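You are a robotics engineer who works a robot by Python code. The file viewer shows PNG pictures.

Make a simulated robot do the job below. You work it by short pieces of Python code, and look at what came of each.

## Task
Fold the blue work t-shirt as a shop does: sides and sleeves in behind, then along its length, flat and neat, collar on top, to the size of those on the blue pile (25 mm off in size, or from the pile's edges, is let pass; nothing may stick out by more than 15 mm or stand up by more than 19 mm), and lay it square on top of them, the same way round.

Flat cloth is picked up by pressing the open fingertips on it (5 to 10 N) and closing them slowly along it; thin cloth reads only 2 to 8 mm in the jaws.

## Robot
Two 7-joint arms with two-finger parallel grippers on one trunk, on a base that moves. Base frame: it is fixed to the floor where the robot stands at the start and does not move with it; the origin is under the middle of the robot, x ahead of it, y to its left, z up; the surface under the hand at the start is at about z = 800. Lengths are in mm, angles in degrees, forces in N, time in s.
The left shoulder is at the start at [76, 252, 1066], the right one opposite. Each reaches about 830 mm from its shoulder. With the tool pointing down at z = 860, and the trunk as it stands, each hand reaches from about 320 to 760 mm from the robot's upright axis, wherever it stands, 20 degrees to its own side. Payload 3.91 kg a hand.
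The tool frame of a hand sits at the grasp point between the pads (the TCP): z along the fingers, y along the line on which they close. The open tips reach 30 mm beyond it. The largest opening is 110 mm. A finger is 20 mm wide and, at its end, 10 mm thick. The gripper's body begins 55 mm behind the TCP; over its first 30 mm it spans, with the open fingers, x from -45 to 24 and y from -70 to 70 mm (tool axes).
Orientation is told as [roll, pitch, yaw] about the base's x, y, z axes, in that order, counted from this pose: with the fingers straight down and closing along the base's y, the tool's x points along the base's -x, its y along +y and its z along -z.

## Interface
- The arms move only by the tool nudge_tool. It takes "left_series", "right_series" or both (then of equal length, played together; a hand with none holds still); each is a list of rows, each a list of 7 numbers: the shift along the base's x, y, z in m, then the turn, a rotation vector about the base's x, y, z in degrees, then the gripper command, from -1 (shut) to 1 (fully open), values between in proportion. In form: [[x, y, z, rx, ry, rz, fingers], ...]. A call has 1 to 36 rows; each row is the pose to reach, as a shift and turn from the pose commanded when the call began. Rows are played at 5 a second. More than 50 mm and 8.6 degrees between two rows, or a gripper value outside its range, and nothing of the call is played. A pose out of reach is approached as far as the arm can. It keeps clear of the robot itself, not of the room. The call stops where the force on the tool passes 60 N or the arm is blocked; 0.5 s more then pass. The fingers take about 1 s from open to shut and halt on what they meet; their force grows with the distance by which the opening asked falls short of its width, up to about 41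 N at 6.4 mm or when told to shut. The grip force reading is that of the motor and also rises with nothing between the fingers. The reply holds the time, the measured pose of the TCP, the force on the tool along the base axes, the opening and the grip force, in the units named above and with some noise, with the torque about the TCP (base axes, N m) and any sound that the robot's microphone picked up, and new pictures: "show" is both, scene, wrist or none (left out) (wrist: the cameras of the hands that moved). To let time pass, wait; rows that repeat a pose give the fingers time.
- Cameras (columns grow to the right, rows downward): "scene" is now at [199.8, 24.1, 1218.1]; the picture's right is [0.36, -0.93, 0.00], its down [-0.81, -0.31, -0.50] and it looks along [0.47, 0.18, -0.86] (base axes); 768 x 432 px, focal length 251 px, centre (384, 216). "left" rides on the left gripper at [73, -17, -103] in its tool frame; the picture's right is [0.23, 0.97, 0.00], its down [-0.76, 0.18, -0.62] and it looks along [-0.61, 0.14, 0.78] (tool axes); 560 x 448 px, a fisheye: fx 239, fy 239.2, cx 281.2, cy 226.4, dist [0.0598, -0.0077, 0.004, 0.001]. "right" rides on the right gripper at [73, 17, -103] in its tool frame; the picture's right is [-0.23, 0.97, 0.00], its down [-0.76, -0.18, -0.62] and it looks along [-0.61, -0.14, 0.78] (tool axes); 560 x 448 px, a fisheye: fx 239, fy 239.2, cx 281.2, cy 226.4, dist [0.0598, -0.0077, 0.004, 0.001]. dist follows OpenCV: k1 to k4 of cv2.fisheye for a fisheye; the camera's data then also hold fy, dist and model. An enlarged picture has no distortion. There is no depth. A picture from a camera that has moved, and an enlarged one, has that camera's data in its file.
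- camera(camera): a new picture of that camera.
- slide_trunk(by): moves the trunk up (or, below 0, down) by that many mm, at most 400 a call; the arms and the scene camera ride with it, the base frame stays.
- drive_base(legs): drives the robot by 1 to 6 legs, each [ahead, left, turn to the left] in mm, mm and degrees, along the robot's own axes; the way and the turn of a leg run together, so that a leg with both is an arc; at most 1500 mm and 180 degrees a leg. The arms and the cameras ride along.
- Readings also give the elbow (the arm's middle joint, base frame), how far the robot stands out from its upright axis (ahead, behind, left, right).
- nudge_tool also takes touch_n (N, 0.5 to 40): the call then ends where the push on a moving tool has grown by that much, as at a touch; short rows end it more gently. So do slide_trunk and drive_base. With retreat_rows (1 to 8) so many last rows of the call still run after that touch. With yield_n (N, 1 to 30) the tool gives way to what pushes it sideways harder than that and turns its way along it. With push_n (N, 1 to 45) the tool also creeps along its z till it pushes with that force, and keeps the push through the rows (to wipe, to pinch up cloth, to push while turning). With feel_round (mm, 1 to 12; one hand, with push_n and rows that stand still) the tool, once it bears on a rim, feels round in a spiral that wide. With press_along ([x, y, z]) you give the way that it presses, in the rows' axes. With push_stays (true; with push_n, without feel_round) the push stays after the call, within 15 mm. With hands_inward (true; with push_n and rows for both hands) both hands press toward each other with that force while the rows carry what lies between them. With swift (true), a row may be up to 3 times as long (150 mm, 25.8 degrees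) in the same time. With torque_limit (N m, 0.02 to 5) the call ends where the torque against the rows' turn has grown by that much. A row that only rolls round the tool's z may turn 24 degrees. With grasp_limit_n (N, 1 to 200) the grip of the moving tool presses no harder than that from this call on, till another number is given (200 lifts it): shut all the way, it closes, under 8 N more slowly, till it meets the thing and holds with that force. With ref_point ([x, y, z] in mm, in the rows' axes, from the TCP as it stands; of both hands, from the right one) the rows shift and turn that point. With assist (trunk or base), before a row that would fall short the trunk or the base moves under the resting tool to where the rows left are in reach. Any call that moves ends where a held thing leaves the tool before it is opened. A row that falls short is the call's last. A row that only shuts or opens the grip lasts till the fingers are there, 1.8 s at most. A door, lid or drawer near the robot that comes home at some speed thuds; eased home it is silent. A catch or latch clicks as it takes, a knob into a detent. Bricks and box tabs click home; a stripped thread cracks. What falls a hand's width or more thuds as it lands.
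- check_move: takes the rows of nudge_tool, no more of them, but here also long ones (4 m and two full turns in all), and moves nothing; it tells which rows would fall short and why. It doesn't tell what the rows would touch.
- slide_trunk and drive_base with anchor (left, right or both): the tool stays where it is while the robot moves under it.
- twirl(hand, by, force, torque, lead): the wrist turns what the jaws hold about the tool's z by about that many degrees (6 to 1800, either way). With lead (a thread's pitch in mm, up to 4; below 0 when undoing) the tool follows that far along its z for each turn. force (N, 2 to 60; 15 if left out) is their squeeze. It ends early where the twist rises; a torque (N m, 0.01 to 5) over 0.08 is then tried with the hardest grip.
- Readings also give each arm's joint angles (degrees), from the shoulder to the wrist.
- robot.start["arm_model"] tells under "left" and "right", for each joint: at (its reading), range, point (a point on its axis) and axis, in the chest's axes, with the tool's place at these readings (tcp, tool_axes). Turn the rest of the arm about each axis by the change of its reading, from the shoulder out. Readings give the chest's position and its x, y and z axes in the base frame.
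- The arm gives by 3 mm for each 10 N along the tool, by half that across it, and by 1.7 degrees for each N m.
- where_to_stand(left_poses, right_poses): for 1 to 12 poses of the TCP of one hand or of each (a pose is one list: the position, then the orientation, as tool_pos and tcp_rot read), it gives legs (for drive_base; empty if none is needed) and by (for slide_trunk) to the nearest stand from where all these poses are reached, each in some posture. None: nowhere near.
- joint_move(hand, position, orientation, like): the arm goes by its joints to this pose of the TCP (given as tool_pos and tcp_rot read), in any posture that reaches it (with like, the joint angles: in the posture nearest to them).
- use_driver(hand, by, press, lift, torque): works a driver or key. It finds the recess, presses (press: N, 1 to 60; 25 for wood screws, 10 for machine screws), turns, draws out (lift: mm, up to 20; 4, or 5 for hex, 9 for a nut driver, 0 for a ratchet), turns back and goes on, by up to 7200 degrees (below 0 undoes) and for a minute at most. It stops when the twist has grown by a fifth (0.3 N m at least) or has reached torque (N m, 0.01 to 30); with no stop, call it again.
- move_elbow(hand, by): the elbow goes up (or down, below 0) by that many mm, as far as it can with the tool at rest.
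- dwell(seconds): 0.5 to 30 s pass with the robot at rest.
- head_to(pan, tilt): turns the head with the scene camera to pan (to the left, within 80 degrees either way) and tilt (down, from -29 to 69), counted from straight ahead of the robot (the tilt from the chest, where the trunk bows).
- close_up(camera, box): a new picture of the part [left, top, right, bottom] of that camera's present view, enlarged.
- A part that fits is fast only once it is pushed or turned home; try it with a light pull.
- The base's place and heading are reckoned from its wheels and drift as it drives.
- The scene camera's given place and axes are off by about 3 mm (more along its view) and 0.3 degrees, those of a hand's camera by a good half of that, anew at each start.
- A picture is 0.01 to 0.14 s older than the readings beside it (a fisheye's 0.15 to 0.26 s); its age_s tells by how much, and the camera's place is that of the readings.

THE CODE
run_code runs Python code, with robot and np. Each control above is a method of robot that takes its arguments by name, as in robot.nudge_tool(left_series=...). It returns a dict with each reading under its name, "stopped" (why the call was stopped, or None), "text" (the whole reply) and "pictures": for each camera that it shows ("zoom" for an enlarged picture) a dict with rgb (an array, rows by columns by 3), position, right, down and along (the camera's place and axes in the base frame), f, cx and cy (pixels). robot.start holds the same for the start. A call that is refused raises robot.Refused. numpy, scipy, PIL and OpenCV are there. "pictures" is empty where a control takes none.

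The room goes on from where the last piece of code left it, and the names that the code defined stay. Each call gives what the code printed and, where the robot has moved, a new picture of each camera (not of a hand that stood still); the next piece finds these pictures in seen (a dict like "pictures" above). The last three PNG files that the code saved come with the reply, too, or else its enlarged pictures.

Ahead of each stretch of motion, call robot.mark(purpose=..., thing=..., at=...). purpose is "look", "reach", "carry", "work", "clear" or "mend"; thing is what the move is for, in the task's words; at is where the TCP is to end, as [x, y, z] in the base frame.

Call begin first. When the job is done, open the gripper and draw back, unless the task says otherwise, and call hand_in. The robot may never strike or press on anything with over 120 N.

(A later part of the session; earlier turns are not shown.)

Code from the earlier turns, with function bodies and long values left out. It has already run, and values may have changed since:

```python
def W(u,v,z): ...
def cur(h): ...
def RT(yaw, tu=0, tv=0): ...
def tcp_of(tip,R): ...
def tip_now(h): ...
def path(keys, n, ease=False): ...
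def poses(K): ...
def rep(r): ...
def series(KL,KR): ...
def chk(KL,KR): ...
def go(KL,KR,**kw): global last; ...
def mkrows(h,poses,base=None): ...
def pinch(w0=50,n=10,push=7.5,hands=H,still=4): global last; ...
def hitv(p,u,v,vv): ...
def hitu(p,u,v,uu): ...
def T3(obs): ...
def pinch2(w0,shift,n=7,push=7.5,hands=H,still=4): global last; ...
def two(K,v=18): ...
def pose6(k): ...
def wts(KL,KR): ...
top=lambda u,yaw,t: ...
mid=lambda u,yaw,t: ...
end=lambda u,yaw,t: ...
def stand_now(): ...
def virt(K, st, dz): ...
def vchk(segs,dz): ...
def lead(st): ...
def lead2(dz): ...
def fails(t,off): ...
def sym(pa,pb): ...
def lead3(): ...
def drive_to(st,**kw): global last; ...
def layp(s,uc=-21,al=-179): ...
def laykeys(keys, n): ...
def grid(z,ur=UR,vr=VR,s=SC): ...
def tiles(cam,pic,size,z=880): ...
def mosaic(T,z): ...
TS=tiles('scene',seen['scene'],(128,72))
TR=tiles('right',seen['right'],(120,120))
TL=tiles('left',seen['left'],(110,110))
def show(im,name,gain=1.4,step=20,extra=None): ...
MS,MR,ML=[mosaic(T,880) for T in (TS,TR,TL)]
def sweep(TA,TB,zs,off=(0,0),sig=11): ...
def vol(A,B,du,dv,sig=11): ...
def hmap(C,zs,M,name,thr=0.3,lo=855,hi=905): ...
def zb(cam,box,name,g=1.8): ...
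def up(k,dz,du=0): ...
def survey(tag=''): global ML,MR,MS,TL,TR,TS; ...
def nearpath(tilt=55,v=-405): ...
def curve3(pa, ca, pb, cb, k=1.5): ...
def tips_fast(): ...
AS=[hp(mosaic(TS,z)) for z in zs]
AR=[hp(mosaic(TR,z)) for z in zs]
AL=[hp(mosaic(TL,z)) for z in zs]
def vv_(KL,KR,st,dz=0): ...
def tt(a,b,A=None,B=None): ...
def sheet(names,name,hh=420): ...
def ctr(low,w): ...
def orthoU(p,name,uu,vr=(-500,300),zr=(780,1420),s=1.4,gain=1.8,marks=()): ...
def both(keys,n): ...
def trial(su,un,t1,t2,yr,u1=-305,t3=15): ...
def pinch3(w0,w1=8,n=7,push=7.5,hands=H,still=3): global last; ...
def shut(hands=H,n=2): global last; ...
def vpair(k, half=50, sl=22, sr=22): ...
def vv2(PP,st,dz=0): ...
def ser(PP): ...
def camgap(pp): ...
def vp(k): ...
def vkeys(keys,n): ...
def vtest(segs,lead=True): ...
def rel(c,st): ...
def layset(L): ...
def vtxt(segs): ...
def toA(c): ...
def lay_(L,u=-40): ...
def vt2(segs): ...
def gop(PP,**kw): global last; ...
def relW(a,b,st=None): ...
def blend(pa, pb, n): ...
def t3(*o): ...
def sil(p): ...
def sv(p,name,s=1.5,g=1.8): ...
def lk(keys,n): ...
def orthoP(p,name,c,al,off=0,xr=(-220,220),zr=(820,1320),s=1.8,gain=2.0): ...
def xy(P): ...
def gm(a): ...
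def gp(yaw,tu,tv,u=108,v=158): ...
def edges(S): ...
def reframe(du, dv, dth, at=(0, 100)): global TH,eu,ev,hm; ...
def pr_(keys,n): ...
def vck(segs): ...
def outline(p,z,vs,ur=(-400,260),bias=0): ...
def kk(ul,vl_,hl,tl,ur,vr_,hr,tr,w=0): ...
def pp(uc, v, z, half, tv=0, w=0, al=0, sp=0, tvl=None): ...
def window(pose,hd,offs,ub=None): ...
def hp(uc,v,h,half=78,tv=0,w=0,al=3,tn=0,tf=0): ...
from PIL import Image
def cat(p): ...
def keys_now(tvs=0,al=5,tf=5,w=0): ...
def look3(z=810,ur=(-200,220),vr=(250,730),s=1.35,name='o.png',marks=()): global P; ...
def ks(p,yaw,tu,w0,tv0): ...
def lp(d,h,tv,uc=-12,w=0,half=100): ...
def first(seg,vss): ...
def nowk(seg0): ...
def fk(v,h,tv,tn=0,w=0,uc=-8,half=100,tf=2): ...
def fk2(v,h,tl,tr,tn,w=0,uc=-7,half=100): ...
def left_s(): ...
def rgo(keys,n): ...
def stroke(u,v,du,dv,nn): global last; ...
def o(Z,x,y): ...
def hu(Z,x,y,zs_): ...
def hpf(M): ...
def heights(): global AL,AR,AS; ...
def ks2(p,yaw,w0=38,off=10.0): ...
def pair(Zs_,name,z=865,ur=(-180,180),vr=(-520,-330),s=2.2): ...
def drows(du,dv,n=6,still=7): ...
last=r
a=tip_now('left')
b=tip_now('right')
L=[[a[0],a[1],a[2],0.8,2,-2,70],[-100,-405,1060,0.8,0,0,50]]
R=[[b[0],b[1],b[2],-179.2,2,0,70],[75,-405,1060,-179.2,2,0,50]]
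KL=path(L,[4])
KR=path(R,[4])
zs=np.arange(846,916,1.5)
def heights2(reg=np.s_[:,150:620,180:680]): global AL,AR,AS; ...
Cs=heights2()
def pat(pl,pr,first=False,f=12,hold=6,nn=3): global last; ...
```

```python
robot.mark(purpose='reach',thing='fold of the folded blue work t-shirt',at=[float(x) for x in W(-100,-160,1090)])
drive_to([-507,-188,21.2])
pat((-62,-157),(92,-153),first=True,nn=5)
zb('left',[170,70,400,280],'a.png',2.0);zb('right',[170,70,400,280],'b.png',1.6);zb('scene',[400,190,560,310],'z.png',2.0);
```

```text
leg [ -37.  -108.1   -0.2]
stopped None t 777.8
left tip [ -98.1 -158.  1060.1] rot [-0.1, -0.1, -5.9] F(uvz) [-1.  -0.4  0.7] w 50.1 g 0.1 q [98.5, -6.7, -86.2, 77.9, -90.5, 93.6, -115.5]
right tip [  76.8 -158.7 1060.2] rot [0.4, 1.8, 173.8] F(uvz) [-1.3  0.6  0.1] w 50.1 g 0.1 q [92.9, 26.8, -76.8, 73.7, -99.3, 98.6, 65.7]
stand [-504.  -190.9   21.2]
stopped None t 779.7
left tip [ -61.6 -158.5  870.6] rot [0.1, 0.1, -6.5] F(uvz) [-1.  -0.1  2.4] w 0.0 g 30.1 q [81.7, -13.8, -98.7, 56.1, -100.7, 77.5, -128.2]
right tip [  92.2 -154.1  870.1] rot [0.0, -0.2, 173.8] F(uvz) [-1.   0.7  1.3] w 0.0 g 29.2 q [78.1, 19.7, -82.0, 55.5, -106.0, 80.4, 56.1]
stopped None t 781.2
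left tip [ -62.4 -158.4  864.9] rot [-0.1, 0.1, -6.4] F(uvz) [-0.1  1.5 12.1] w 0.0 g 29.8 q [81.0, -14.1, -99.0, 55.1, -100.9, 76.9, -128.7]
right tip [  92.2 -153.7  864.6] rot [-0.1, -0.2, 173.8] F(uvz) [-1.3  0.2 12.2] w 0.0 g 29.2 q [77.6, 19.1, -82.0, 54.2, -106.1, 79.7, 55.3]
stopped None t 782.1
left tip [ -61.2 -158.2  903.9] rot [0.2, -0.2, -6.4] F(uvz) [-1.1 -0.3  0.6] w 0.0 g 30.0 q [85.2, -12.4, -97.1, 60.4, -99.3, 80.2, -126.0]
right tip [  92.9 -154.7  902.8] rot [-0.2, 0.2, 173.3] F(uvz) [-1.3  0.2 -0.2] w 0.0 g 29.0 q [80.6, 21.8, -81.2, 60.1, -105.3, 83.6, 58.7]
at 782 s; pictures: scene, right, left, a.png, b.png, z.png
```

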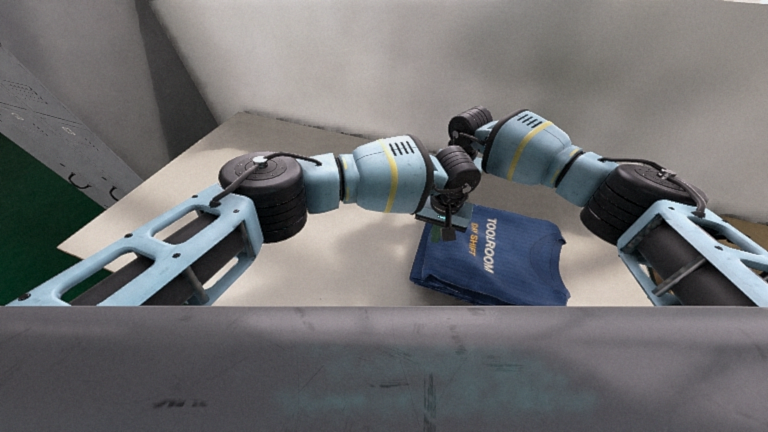

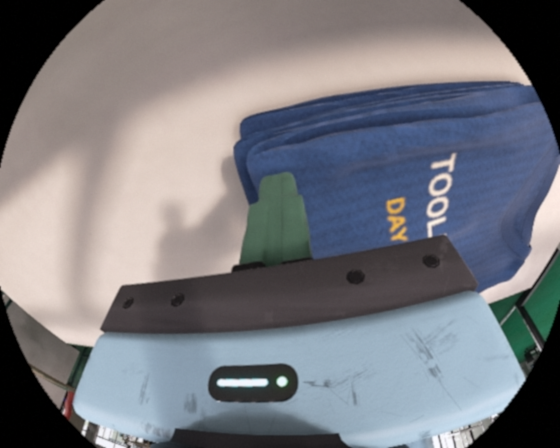

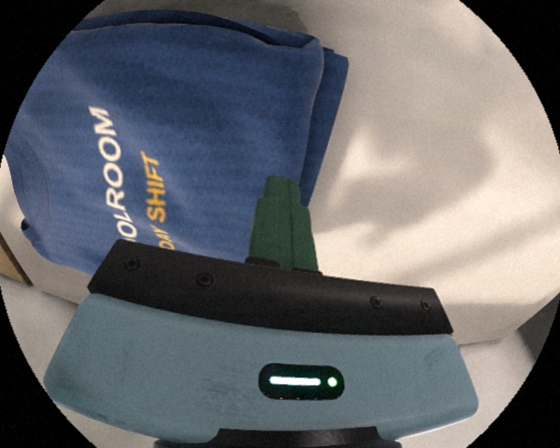

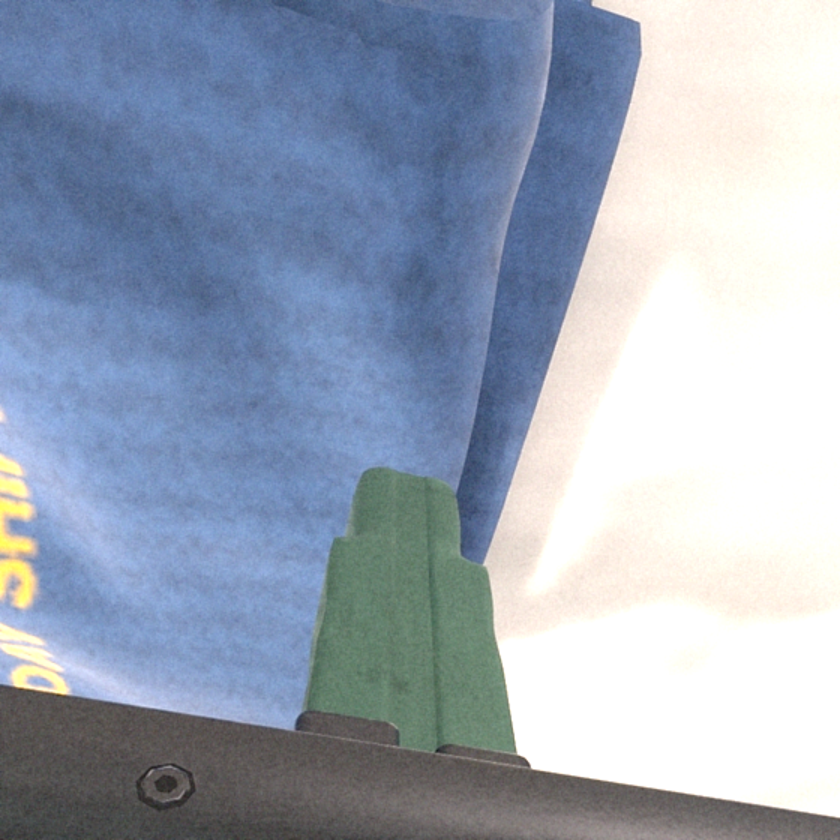

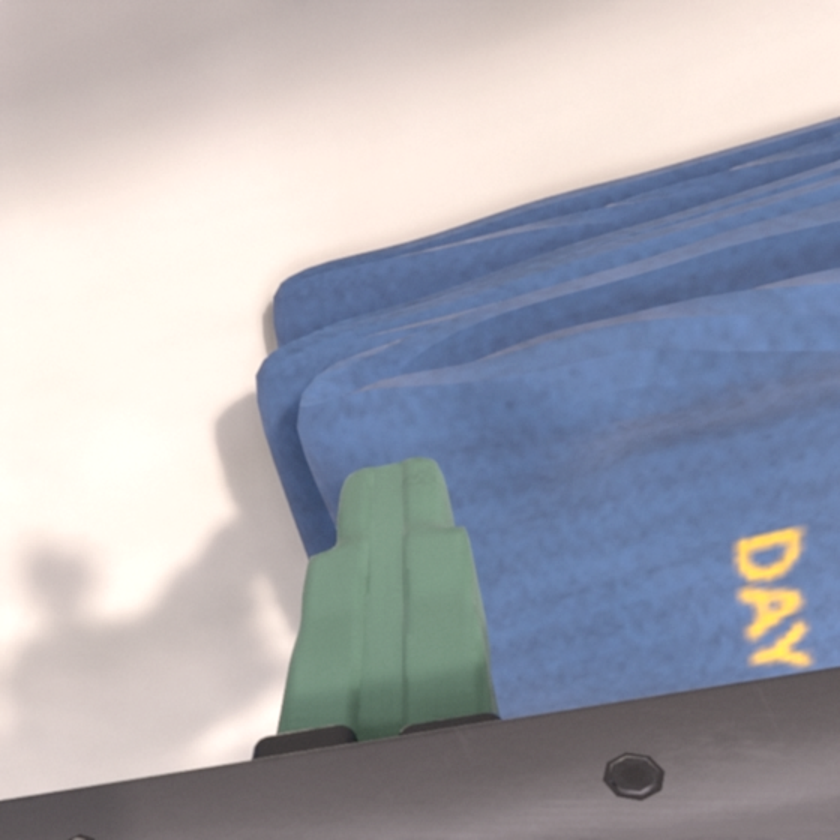

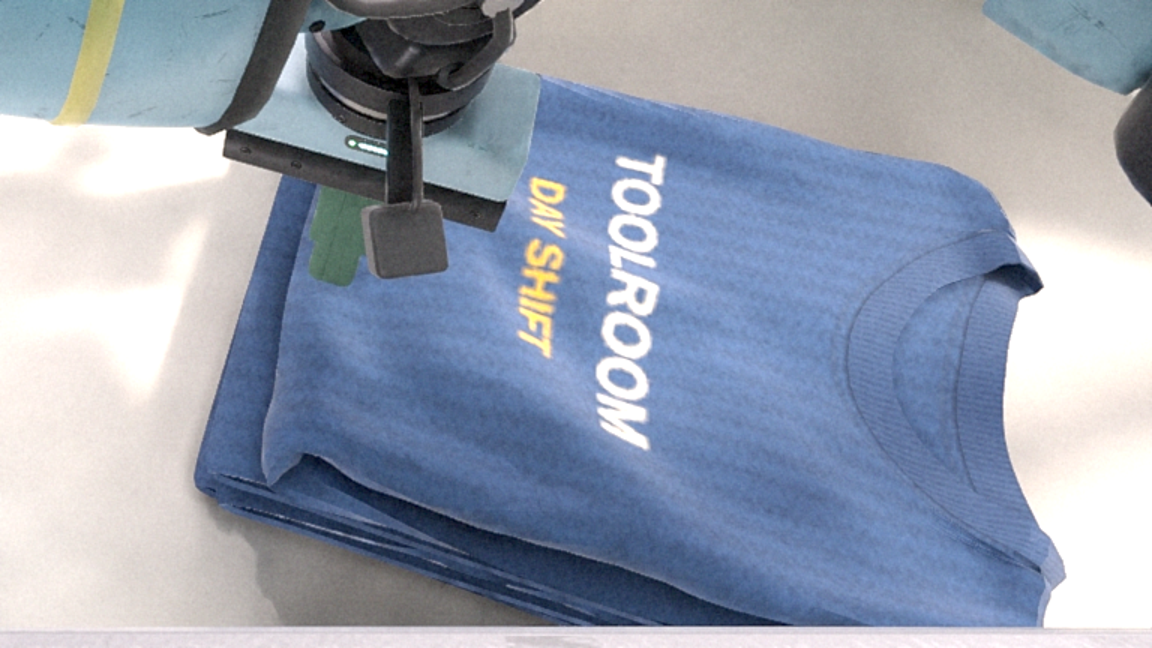

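```python
pat((-124,-163),(28,-155),nn=3)
a=tip_now('left');b=tip_now('right')
L=[[a[0],a[1],a[2],0.8,0,0,0],[-100,-70,1050,0.8,0,0,0]]
R=[[b[0],b[1],b[2],-179.2,0,0,0],[75,-70,1050,-179.2,4,0,0]]
KL=path(L,[5]);KR=path(R,[5]); t=chk(KL,KR)
robot.mark(purpose='clear',thing='folded blue work t-shirt',at=[float(x) for x in W(-100,-70,1080)])
r=go(KL,KR,show='none')
survey()
Cs=heights2()
Z1,ok1=hmap(Cs['RL'],zs,MR,'h1.png',lo=860,hi=910); Z2,ok2=hmap(Cs['RS'],zs,MR,'h2.png',lo=860,hi=910)
def side(names,out):
    ims=[Image.open(n) for n in names]; I=Image.new('RGB',(sum(i.width for i in ims),max(i.height for i in ims))); x=0
    for i in ims: I.paste(i,(x,0)); x+=i.width
    I.save(out)
side(['o2.png','o3.png'],'A.png'); side(['h1.png','h2.png'],'B.png')
Zs=zb('scene',[400,195,580,310],'z.png',2.0)
```

```text
stopped None t 783.8
left tip [-124.7 -163.7  871.4] rot [-0.2, 0.1, -6.5] F(uvz) [-1.6 -0.7  3.8] w 0.0 g 29.8 q [82.3, -6.7, -100.9, 76.9, -103.3, 77.9, -114.1]
right tip [  27.5 -154.3  870.8] rot [0.3, -0.1, 174.1] F(uvz) [-1.2  0.5  0.9] w 0.0 g 28.4 q [75.8, 26.3, -83.2, 76.3, -108.6, 82.5, 70.0]
stopped None t 785.2
left tip [-125.2 -164.2  865.9] rot [-0.3, 0.1, -6.4] F(uvz) [-1.4 -0.4 12.8] w 0.0 g 30.2 q [81.7, -6.9, -101.3, 76.1, -103.6, 77.2, -114.4]
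right tip [  27.2 -154.   865.5] rot [0.3, 0.1, 174.2] F(uvz) [-1.2 -1.  12.6] w 0.0 g 28.5 q [75.3, 26.0, -83.4, 75.6, -109.0, 81.9, 69.7]
stopped None t 786.8
left tip [-124.3 -163.3  904.1] rot [0.3, -0.2, -6.3] F(uvz) [-1.  -0.1  0.6] w 0.0 g 29.7 q [85.6, -6.1, -99.0, 79.9, -101.4, 80.7, -112.3]
right tip [  27.3 -155.4  902.9] rot [-0.1, -0.1, 173.3] F(uvz) [-1.1  0.8  0. ] w 0.0 g 29.0 q [78.1, 27.9, -81.7, 79.7, -107.0, 85.5, 71.9]
every row is in reach
stopped None t 788.9
left tip [-100.5  -69.6 1049. ] rot [-0.2, 0.0, -6.2] F(uvz) [-1.1 -0.3  0.4] w 0.0 g 29.8 q [98.6, 7.2, -88.4, 87.2, -89.5, 91.5, -120.2]
right tip [  75.4  -69.2 1049.6] rot [0.0, 3.9, 173.7] F(uvz) [-1.2  0.2  0.1] w 0.0 g 28.8 q [93.6, 11.5, -78.0, 58.1, -103.3, 95.5, 65.6]
[array([-422.6, -157.9, 1432.6]), array([ 139. ,  -85.2, 1187.2]), array([-173.1,  -87.1, 1182.4])]
RL -10 0.57
RS -2 0.59
median 873.0 [849.  865.5 883.5 904.5 915. ]
median 876.0 [853.5 871.5 883.5 895.5 910.5]
at 789 s; pictures: scene, right, left, A.png, B.png, z.png
```

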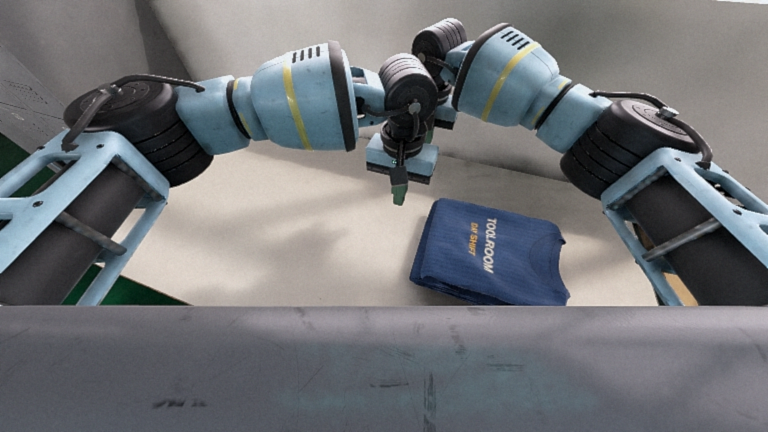

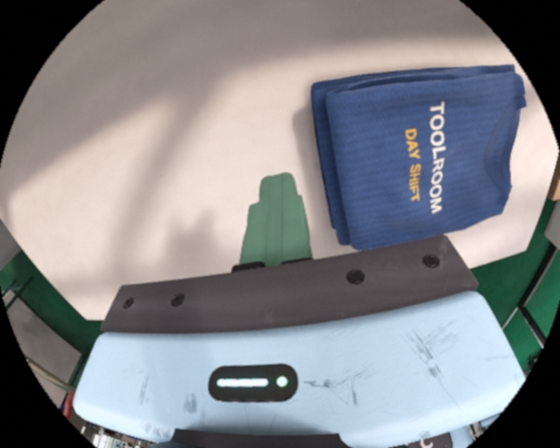

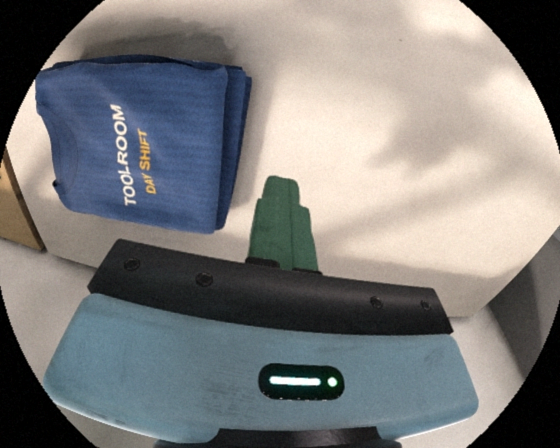

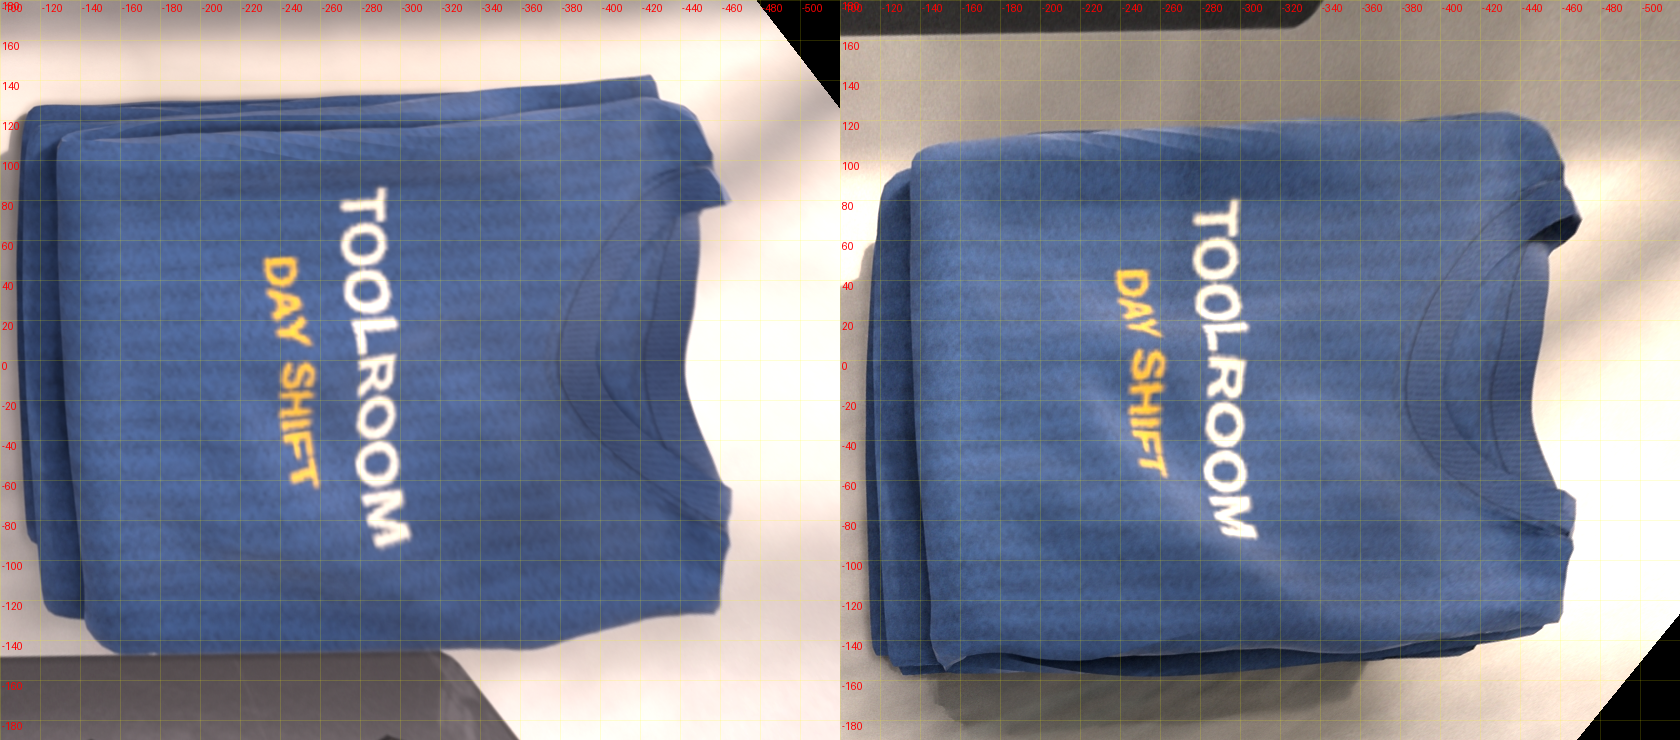

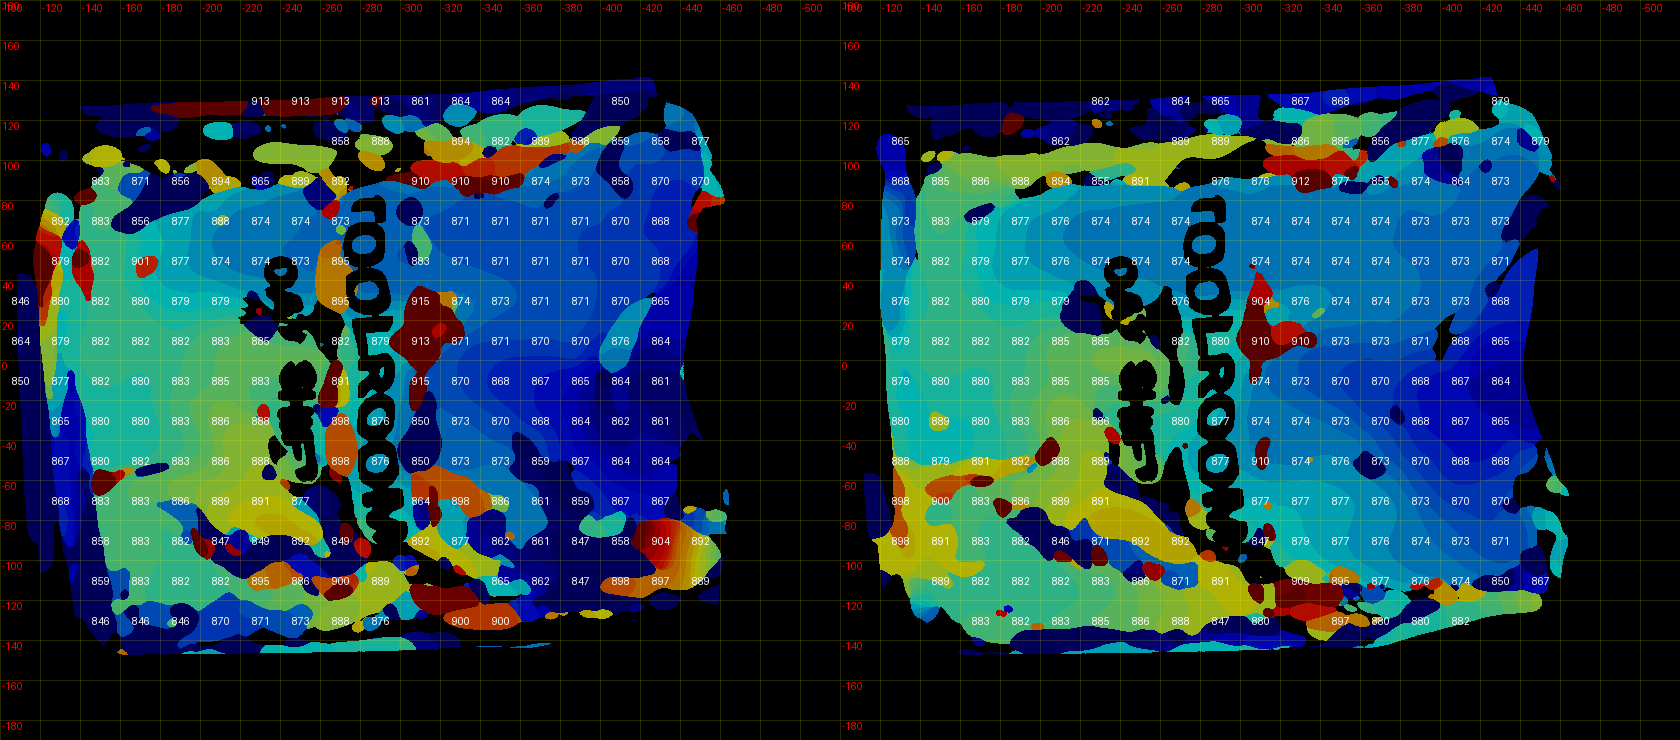

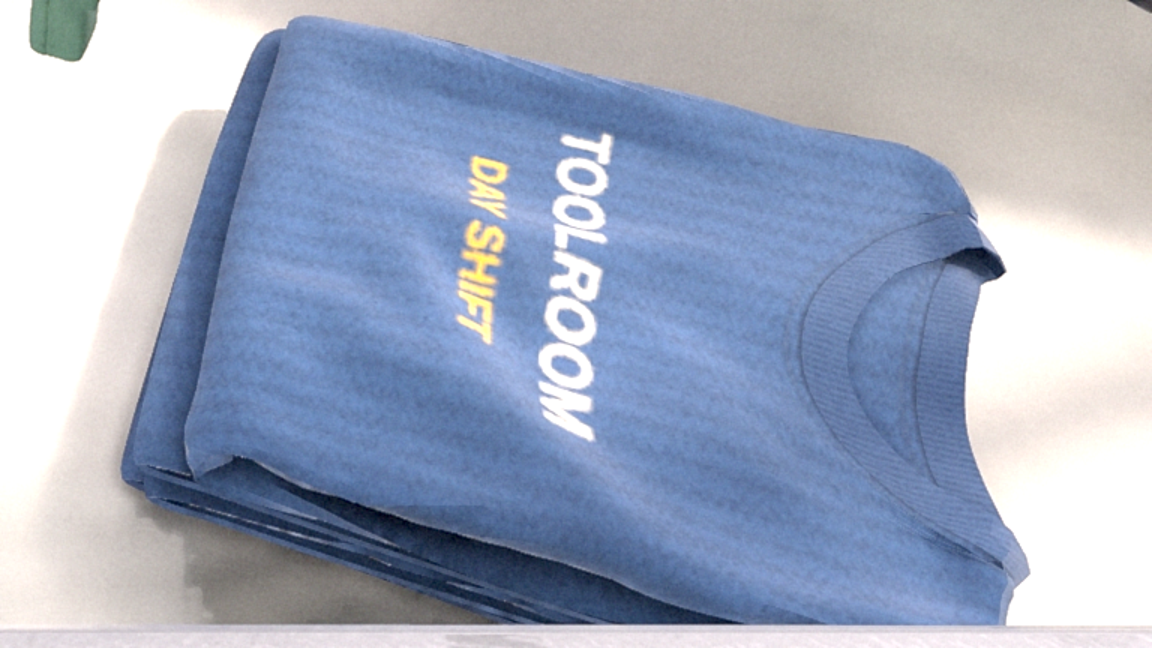

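```python
b=tip_now('right'); a=tip_now('left')
L0=[a[0],a[1],a[2],0.8,0,0,0]; L1=[-125,-30,1050,0.8,0,0,0]
R=[[b[0],b[1],b[2],-179.2,4,0,0],[-40,-235,975,-210,0,0,50],[-97,-266,912,-222,0,0,56],[-97,-266,871,-222,0,0,56]]
KR=path(R,[6,3,3]); KL=path([L0,L1,L1],[4,8]); t=chk(KL,KR)
if 'every row' in t:
    robot.mark(purpose='work',thing='ridge on the folded blue work t-shirt',at=[float(x) for x in W(-97,-266,896)])
    r=go(KL,KR,show='none')
    r=robot.nudge_tool(right_series=[[0,0,0,0,0,0,56/55-1]]*6,push_n=16,show='none'); last=r; rep(r)
    zb('scene',[400,195,580,310],'z0.png',2.0)
    b=tip_now('right'); a=tip_now('left'); L0=[a[0],a[1],a[2],0.8,0,0,0]
    R=[[b[0],b[1],b[2],-222,0,0,56],[b[0],b[1],915,-222,0,0,56],[85,-420,1030,-179.2,2,0,100]]
    KR=path(R,[2,7]); KL=path([L0,L0],[9]); t=chk(KL,KR)
    robot.mark(purpose='clear',thing='folded blue work t-shirt',at=[float(x) for x in W(85,-420,1060)])
    r=go(KL,KR,show='none')
    survey()
    Cs=heights2()
    Z1,ok1=hmap(Cs['RL'],zs,MR,'h1.png',lo=860,hi=910); Z2,ok2=hmap(Cs['RS'],zs,MR,'h2.png',lo=860,hi=910)
    side(['o2.png','o3.png'],'A.png'); side(['h1.png','h2.png'],'B.png')
    Zs=zb('scene',[400,195,580,310],'z.png',2.0)
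```

```text
every row is in reach
stopped None t 792.6
left tip [-124.6  -29.9 1051. ] rot [0.2, 0.3, -6.2] F(uvz) [-1.1 -0.3  0.4] w 0.0 g 30.3 q [98.8, 14.9, -88.2, 95.6, -89.1, 92.2, -119.5]
right tip [ -97.7 -265.1  871.9] rot [0.0, 0.0, 130.8] F(uvz) [-0.9 -0.   2.9] w 54.0 g 0.3 q [66.0, 49.8, -81.6, 117.0, -115.7, 84.7, 130.1]
stopped None t 794.1
left tip [-125.2  -29.9 1050.3] rot [0.2, 0.3, -6.2] F(uvz) [-1.1 -0.3  0.5] w 0.0 g 29.9 q [98.7, 14.8, -88.2, 95.5, -89.1, 92.2, -119.5]
right tip [ -97.7 -264.9  867.7] rot [-0.5, 0.2, 130.7] F(uvz) [-1.2 -0.7 15.2] w 56.4 g 0.0 q [65.4, 49.8, -81.8, 116.8, -116.8, 84.0, 130.2]
every row is in reach
stopped None t 796.4
left tip [-124.9  -30.5 1051.3] rot [0.0, -0.1, -6.5] F(uvz) [-1.  -0.3  0.5] w 0.0 g 29.6 q [98.7, 15.1, -88.1, 96.0, -89.4, 91.9, -119.6]
right tip [  84.5 -420.8 1023.9] rot [0.3, 1.7, 173.9] F(uvz) [-1.3  0.9 -0.1] w 100.0 g 0.1 q [83.9, 63.8, -72.7, 92.0, -97.6, 93.7, 47.1]
[array([-422.4, -157.8, 1432.3]), array([ 153.6, -435.9, 1158.9]), array([-198. ,  -48.2, 1184.5])]
RL -4 0.42
RS 6 0.47
median 876.0 [849.  867.  885.  906.  913.5]
median 876.0 [852.  867.  880.5 901.5 910.5]
at 796 s; pictures: scene, right, left, A.png, B.png, z.png
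```

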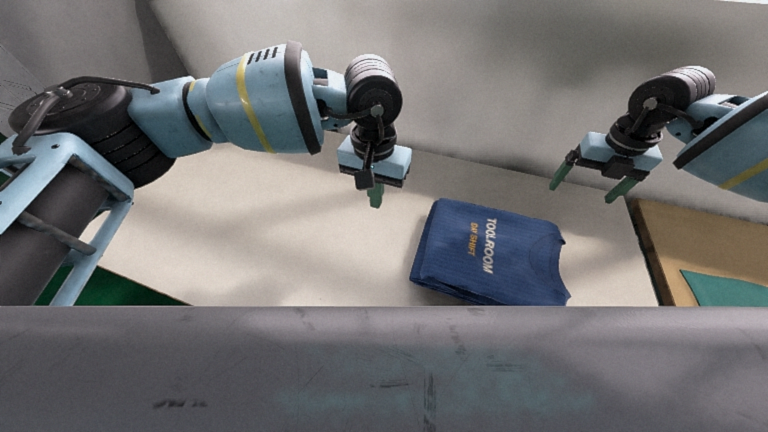

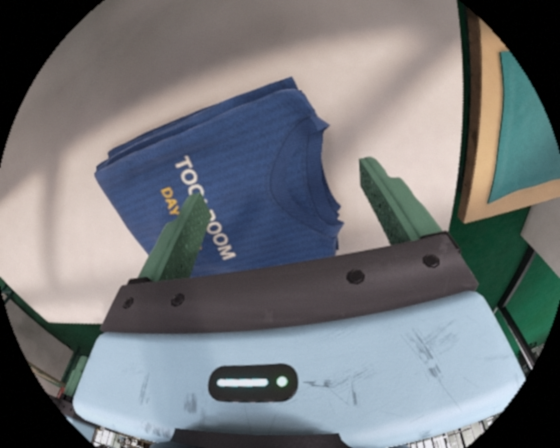

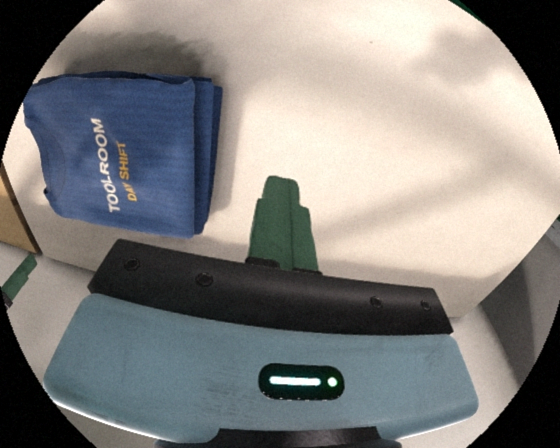

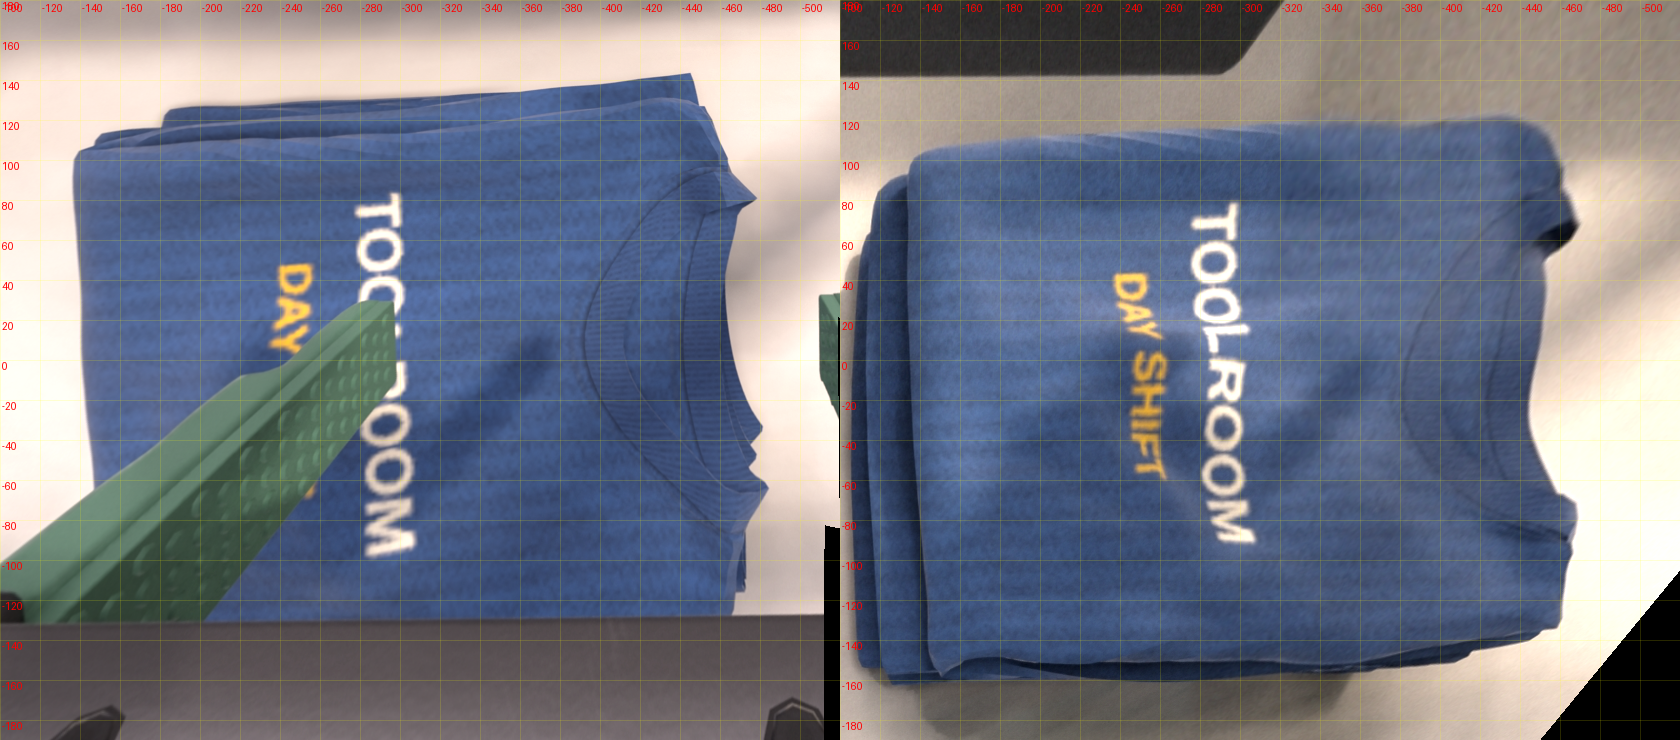

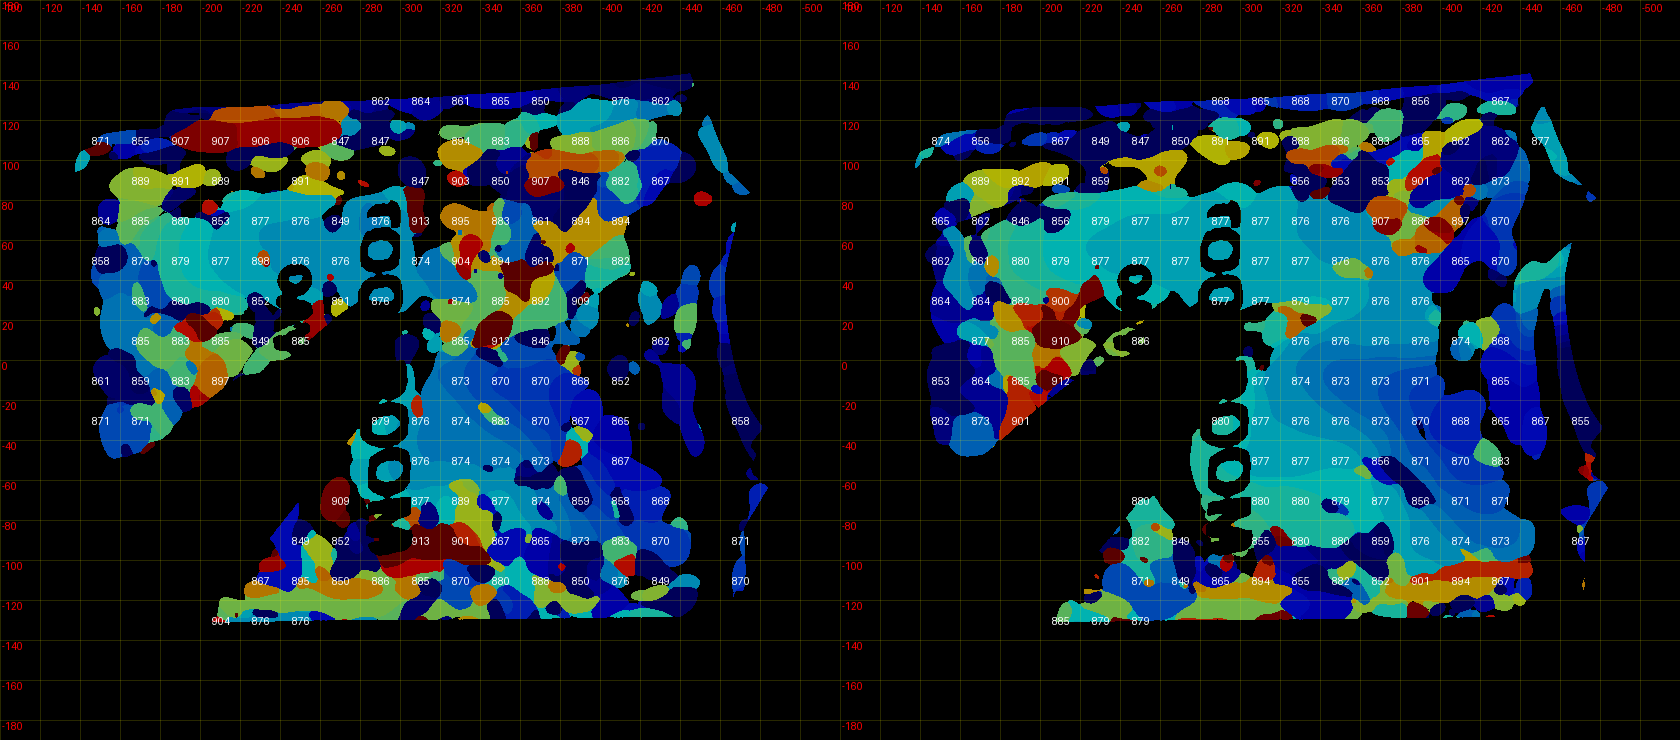

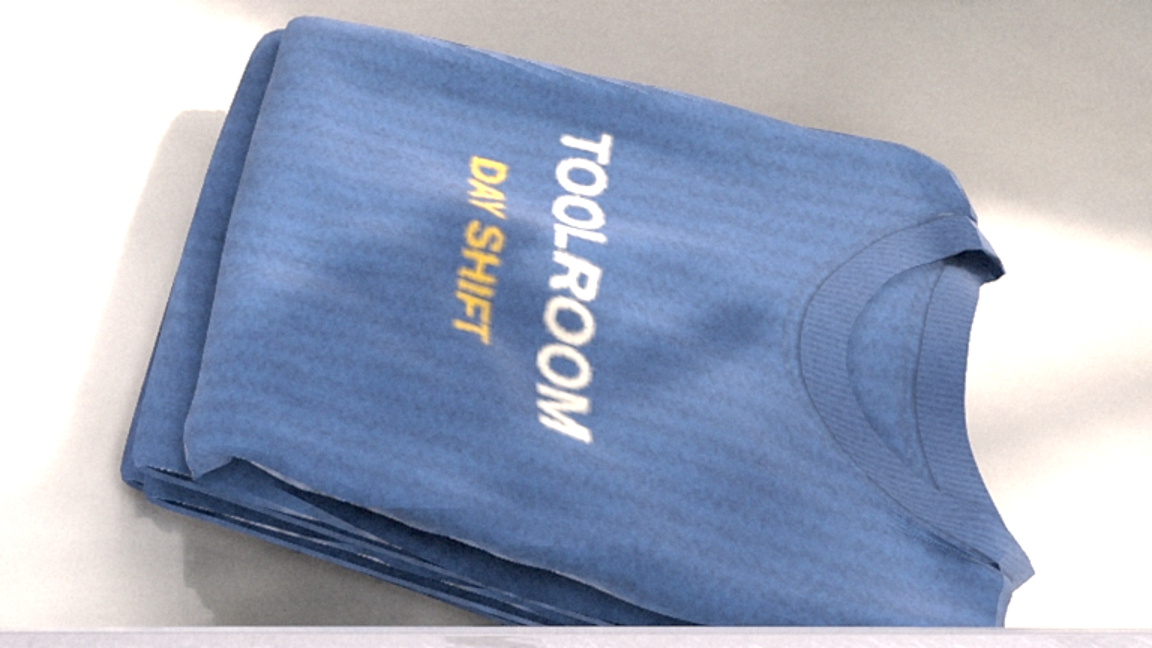

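```python
sc={dv:float(vol(AL,AS,0,dv)[:,300:620,150:600].max(0).mean()) for dv in range(-16,17,2)}; bb=max(sc,key=sc.get); print(bb,round(sc[bb],2))
C=vol(AL,AS,0,bb,sig=14); Z3,ok3=hmap(C,zs,ML,'h3.png',lo=860,hi=910)
Zb=zb('right',[270,75,350,155],'b.png',1.5); Zs=zb('scene',[530,220,590,265],'z.png',2.0)
```

```text
-10 0.58
median 889.5 [850.5 882.  898.5 909.  915. ]
at 796 s; pictures: h3.png, b.png, z.png
```

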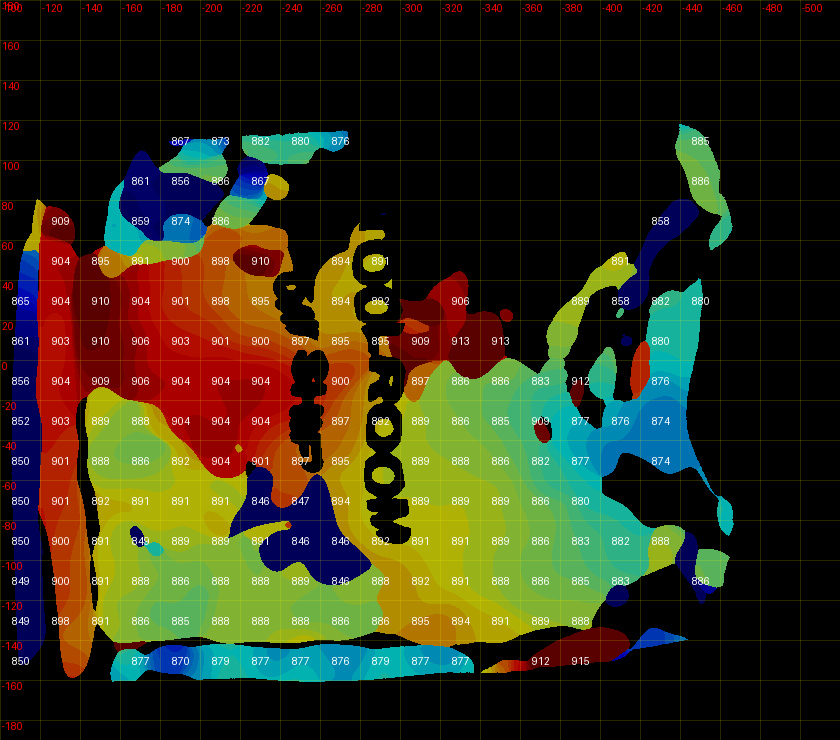

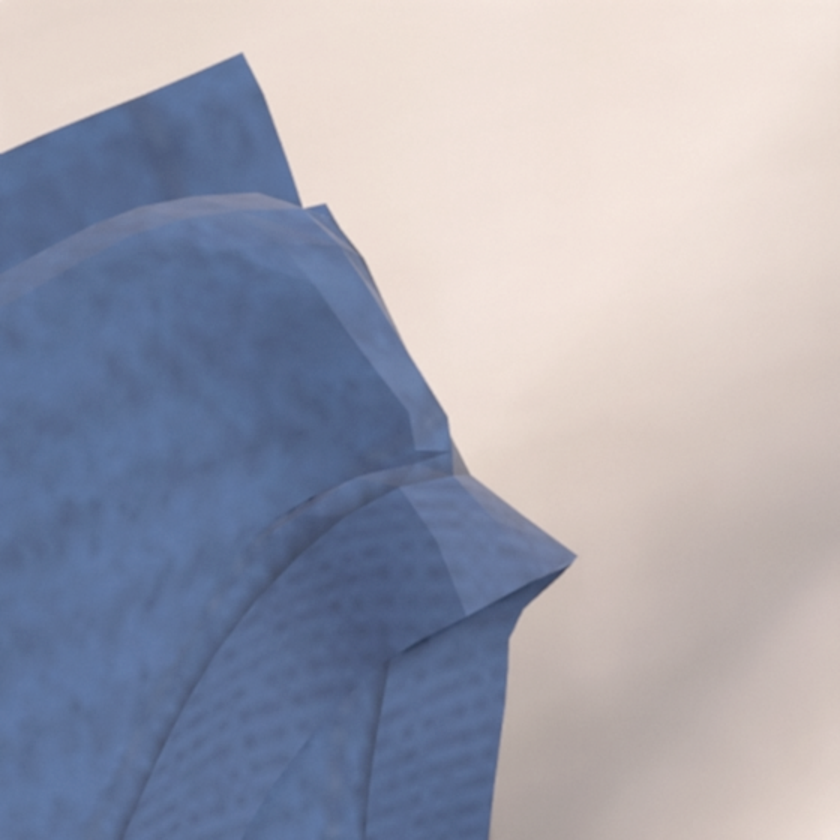

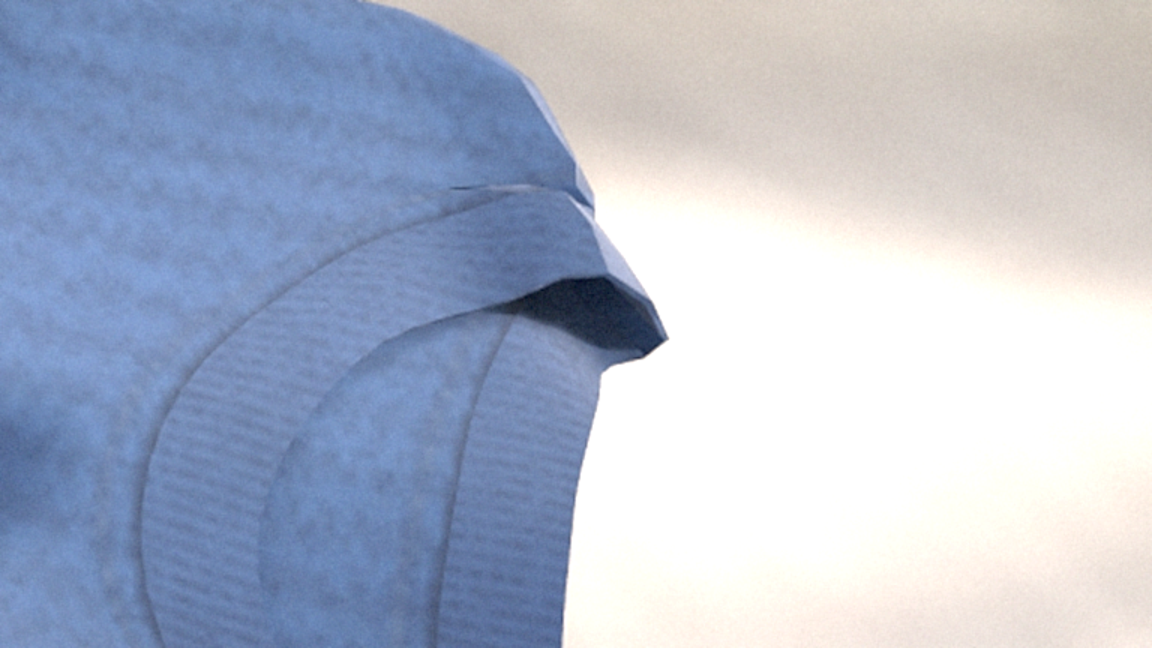

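```python
for k,v in {'collar apex':[o(Zb,466,615),o(Zs,607,275)],'collar point':[o(Zb,577,557),o(Zs,667,339)],'collar seam':[o(Zb,400,488),o(Zs,568,193)],'shoulder roll':[o(Zb,416,450),o(Zs,576,165)]}.items(): print(k,T3(v))
# height along the middle from left/right pair with a larger window
C=vol(AR,AL,0,-4,sig=20); C2=vol(AR,AS,0,6,sig=20); Z4,ok4=hmap(C+C2,zs,ML,'h4.png',lo=860,hi=910,thr=0.45)
zb('left',[60,60,240,245],'a.png',2.0);
```

```text
collar apex (array([  76.6, -463.3,  879.8]), array([0., 0.]))
collar point (array([  77.4, -480.4,  866.6]), array([0.2, 0.2]))
collar seam (array([  93.8, -457.2,  879.6]), array([0.4, 0.4]))
shoulder roll (array([  98.7, -458.6,  881.9]), array([0.7, 0.7]))
median 877.5 [850.5 874.5 886.5 901.5 910.5]
at 796 s; pictures: h4.png, a.png
```

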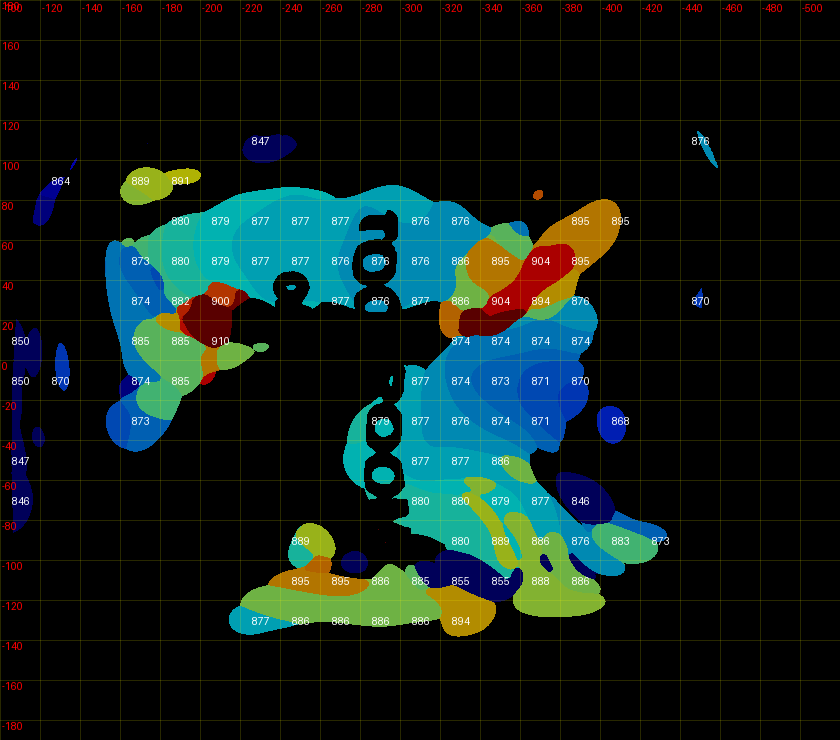

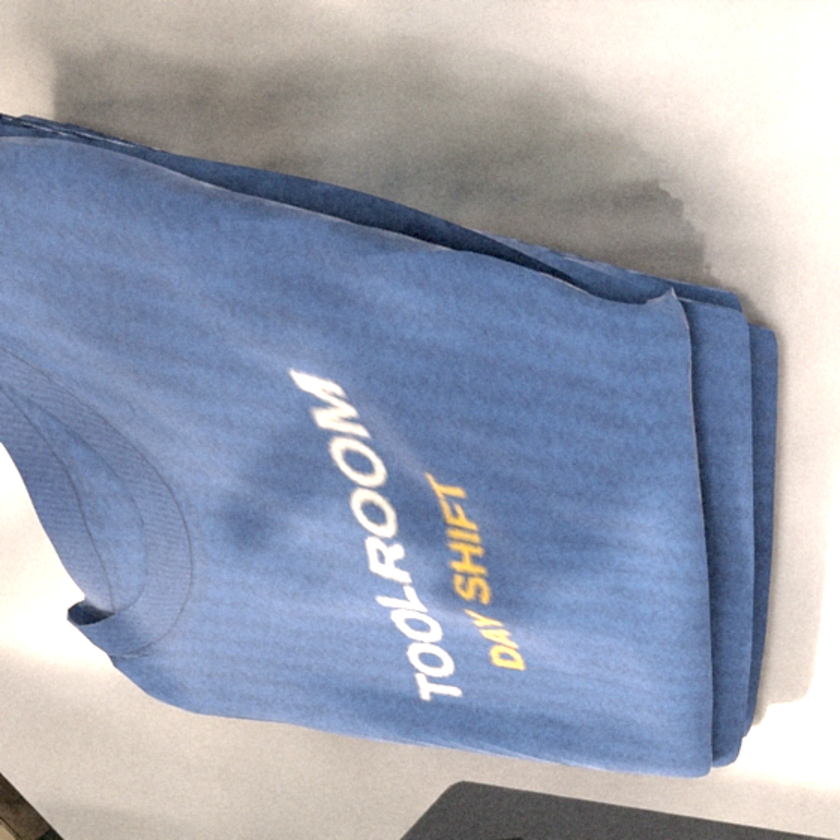

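```python
a=tip_now('left');b=tip_now('right')
L=[[a[0],a[1],a[2],0.8,0,0,0],[-160,20,1090,0.8,0,0,110]]
R=[[b[0],b[1],b[2],-179.2,2,0,100],[20,-530,1090,-179.2,2,0,110]]
KL=path(L,[6]);KR=path(R,[6]); t=chk(KL,KR)
robot.mark(purpose='clear',thing='folded blue work t-shirt',at=[float(x) for x in W(-160,20,1120)])
if 'every row' in t: r=go(KL,KR,show='none')
look3(z=876,ur=(-220,200),vr=(-530,-50))
zb('scene',[395,185,585,310],'z.png',1.8);
```

```text
every row is in reach
stopped None t 798.2
left tip [-159.8   19.8 1089.5] rot [-0.2, 0.0, -6.5] F(uvz) [-0.7 -0.5  0.8] w 109.6 g 0.0 q [101.6, 25.4, -84.8, 105.6, -85.2, 95.4, -120.0]
right tip [  20.9 -529.9 1090. ] rot [0.4, 2.1, 173.9] F(uvz) [-1.3  0.4  0.2] w 110.0 g 0.0 q [85.7, 84.3, -67.2, 104.9, -90.2, 99.0, 40.3]
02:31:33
at 798 s; pictures: scene, right, left, o.png, z.png
```

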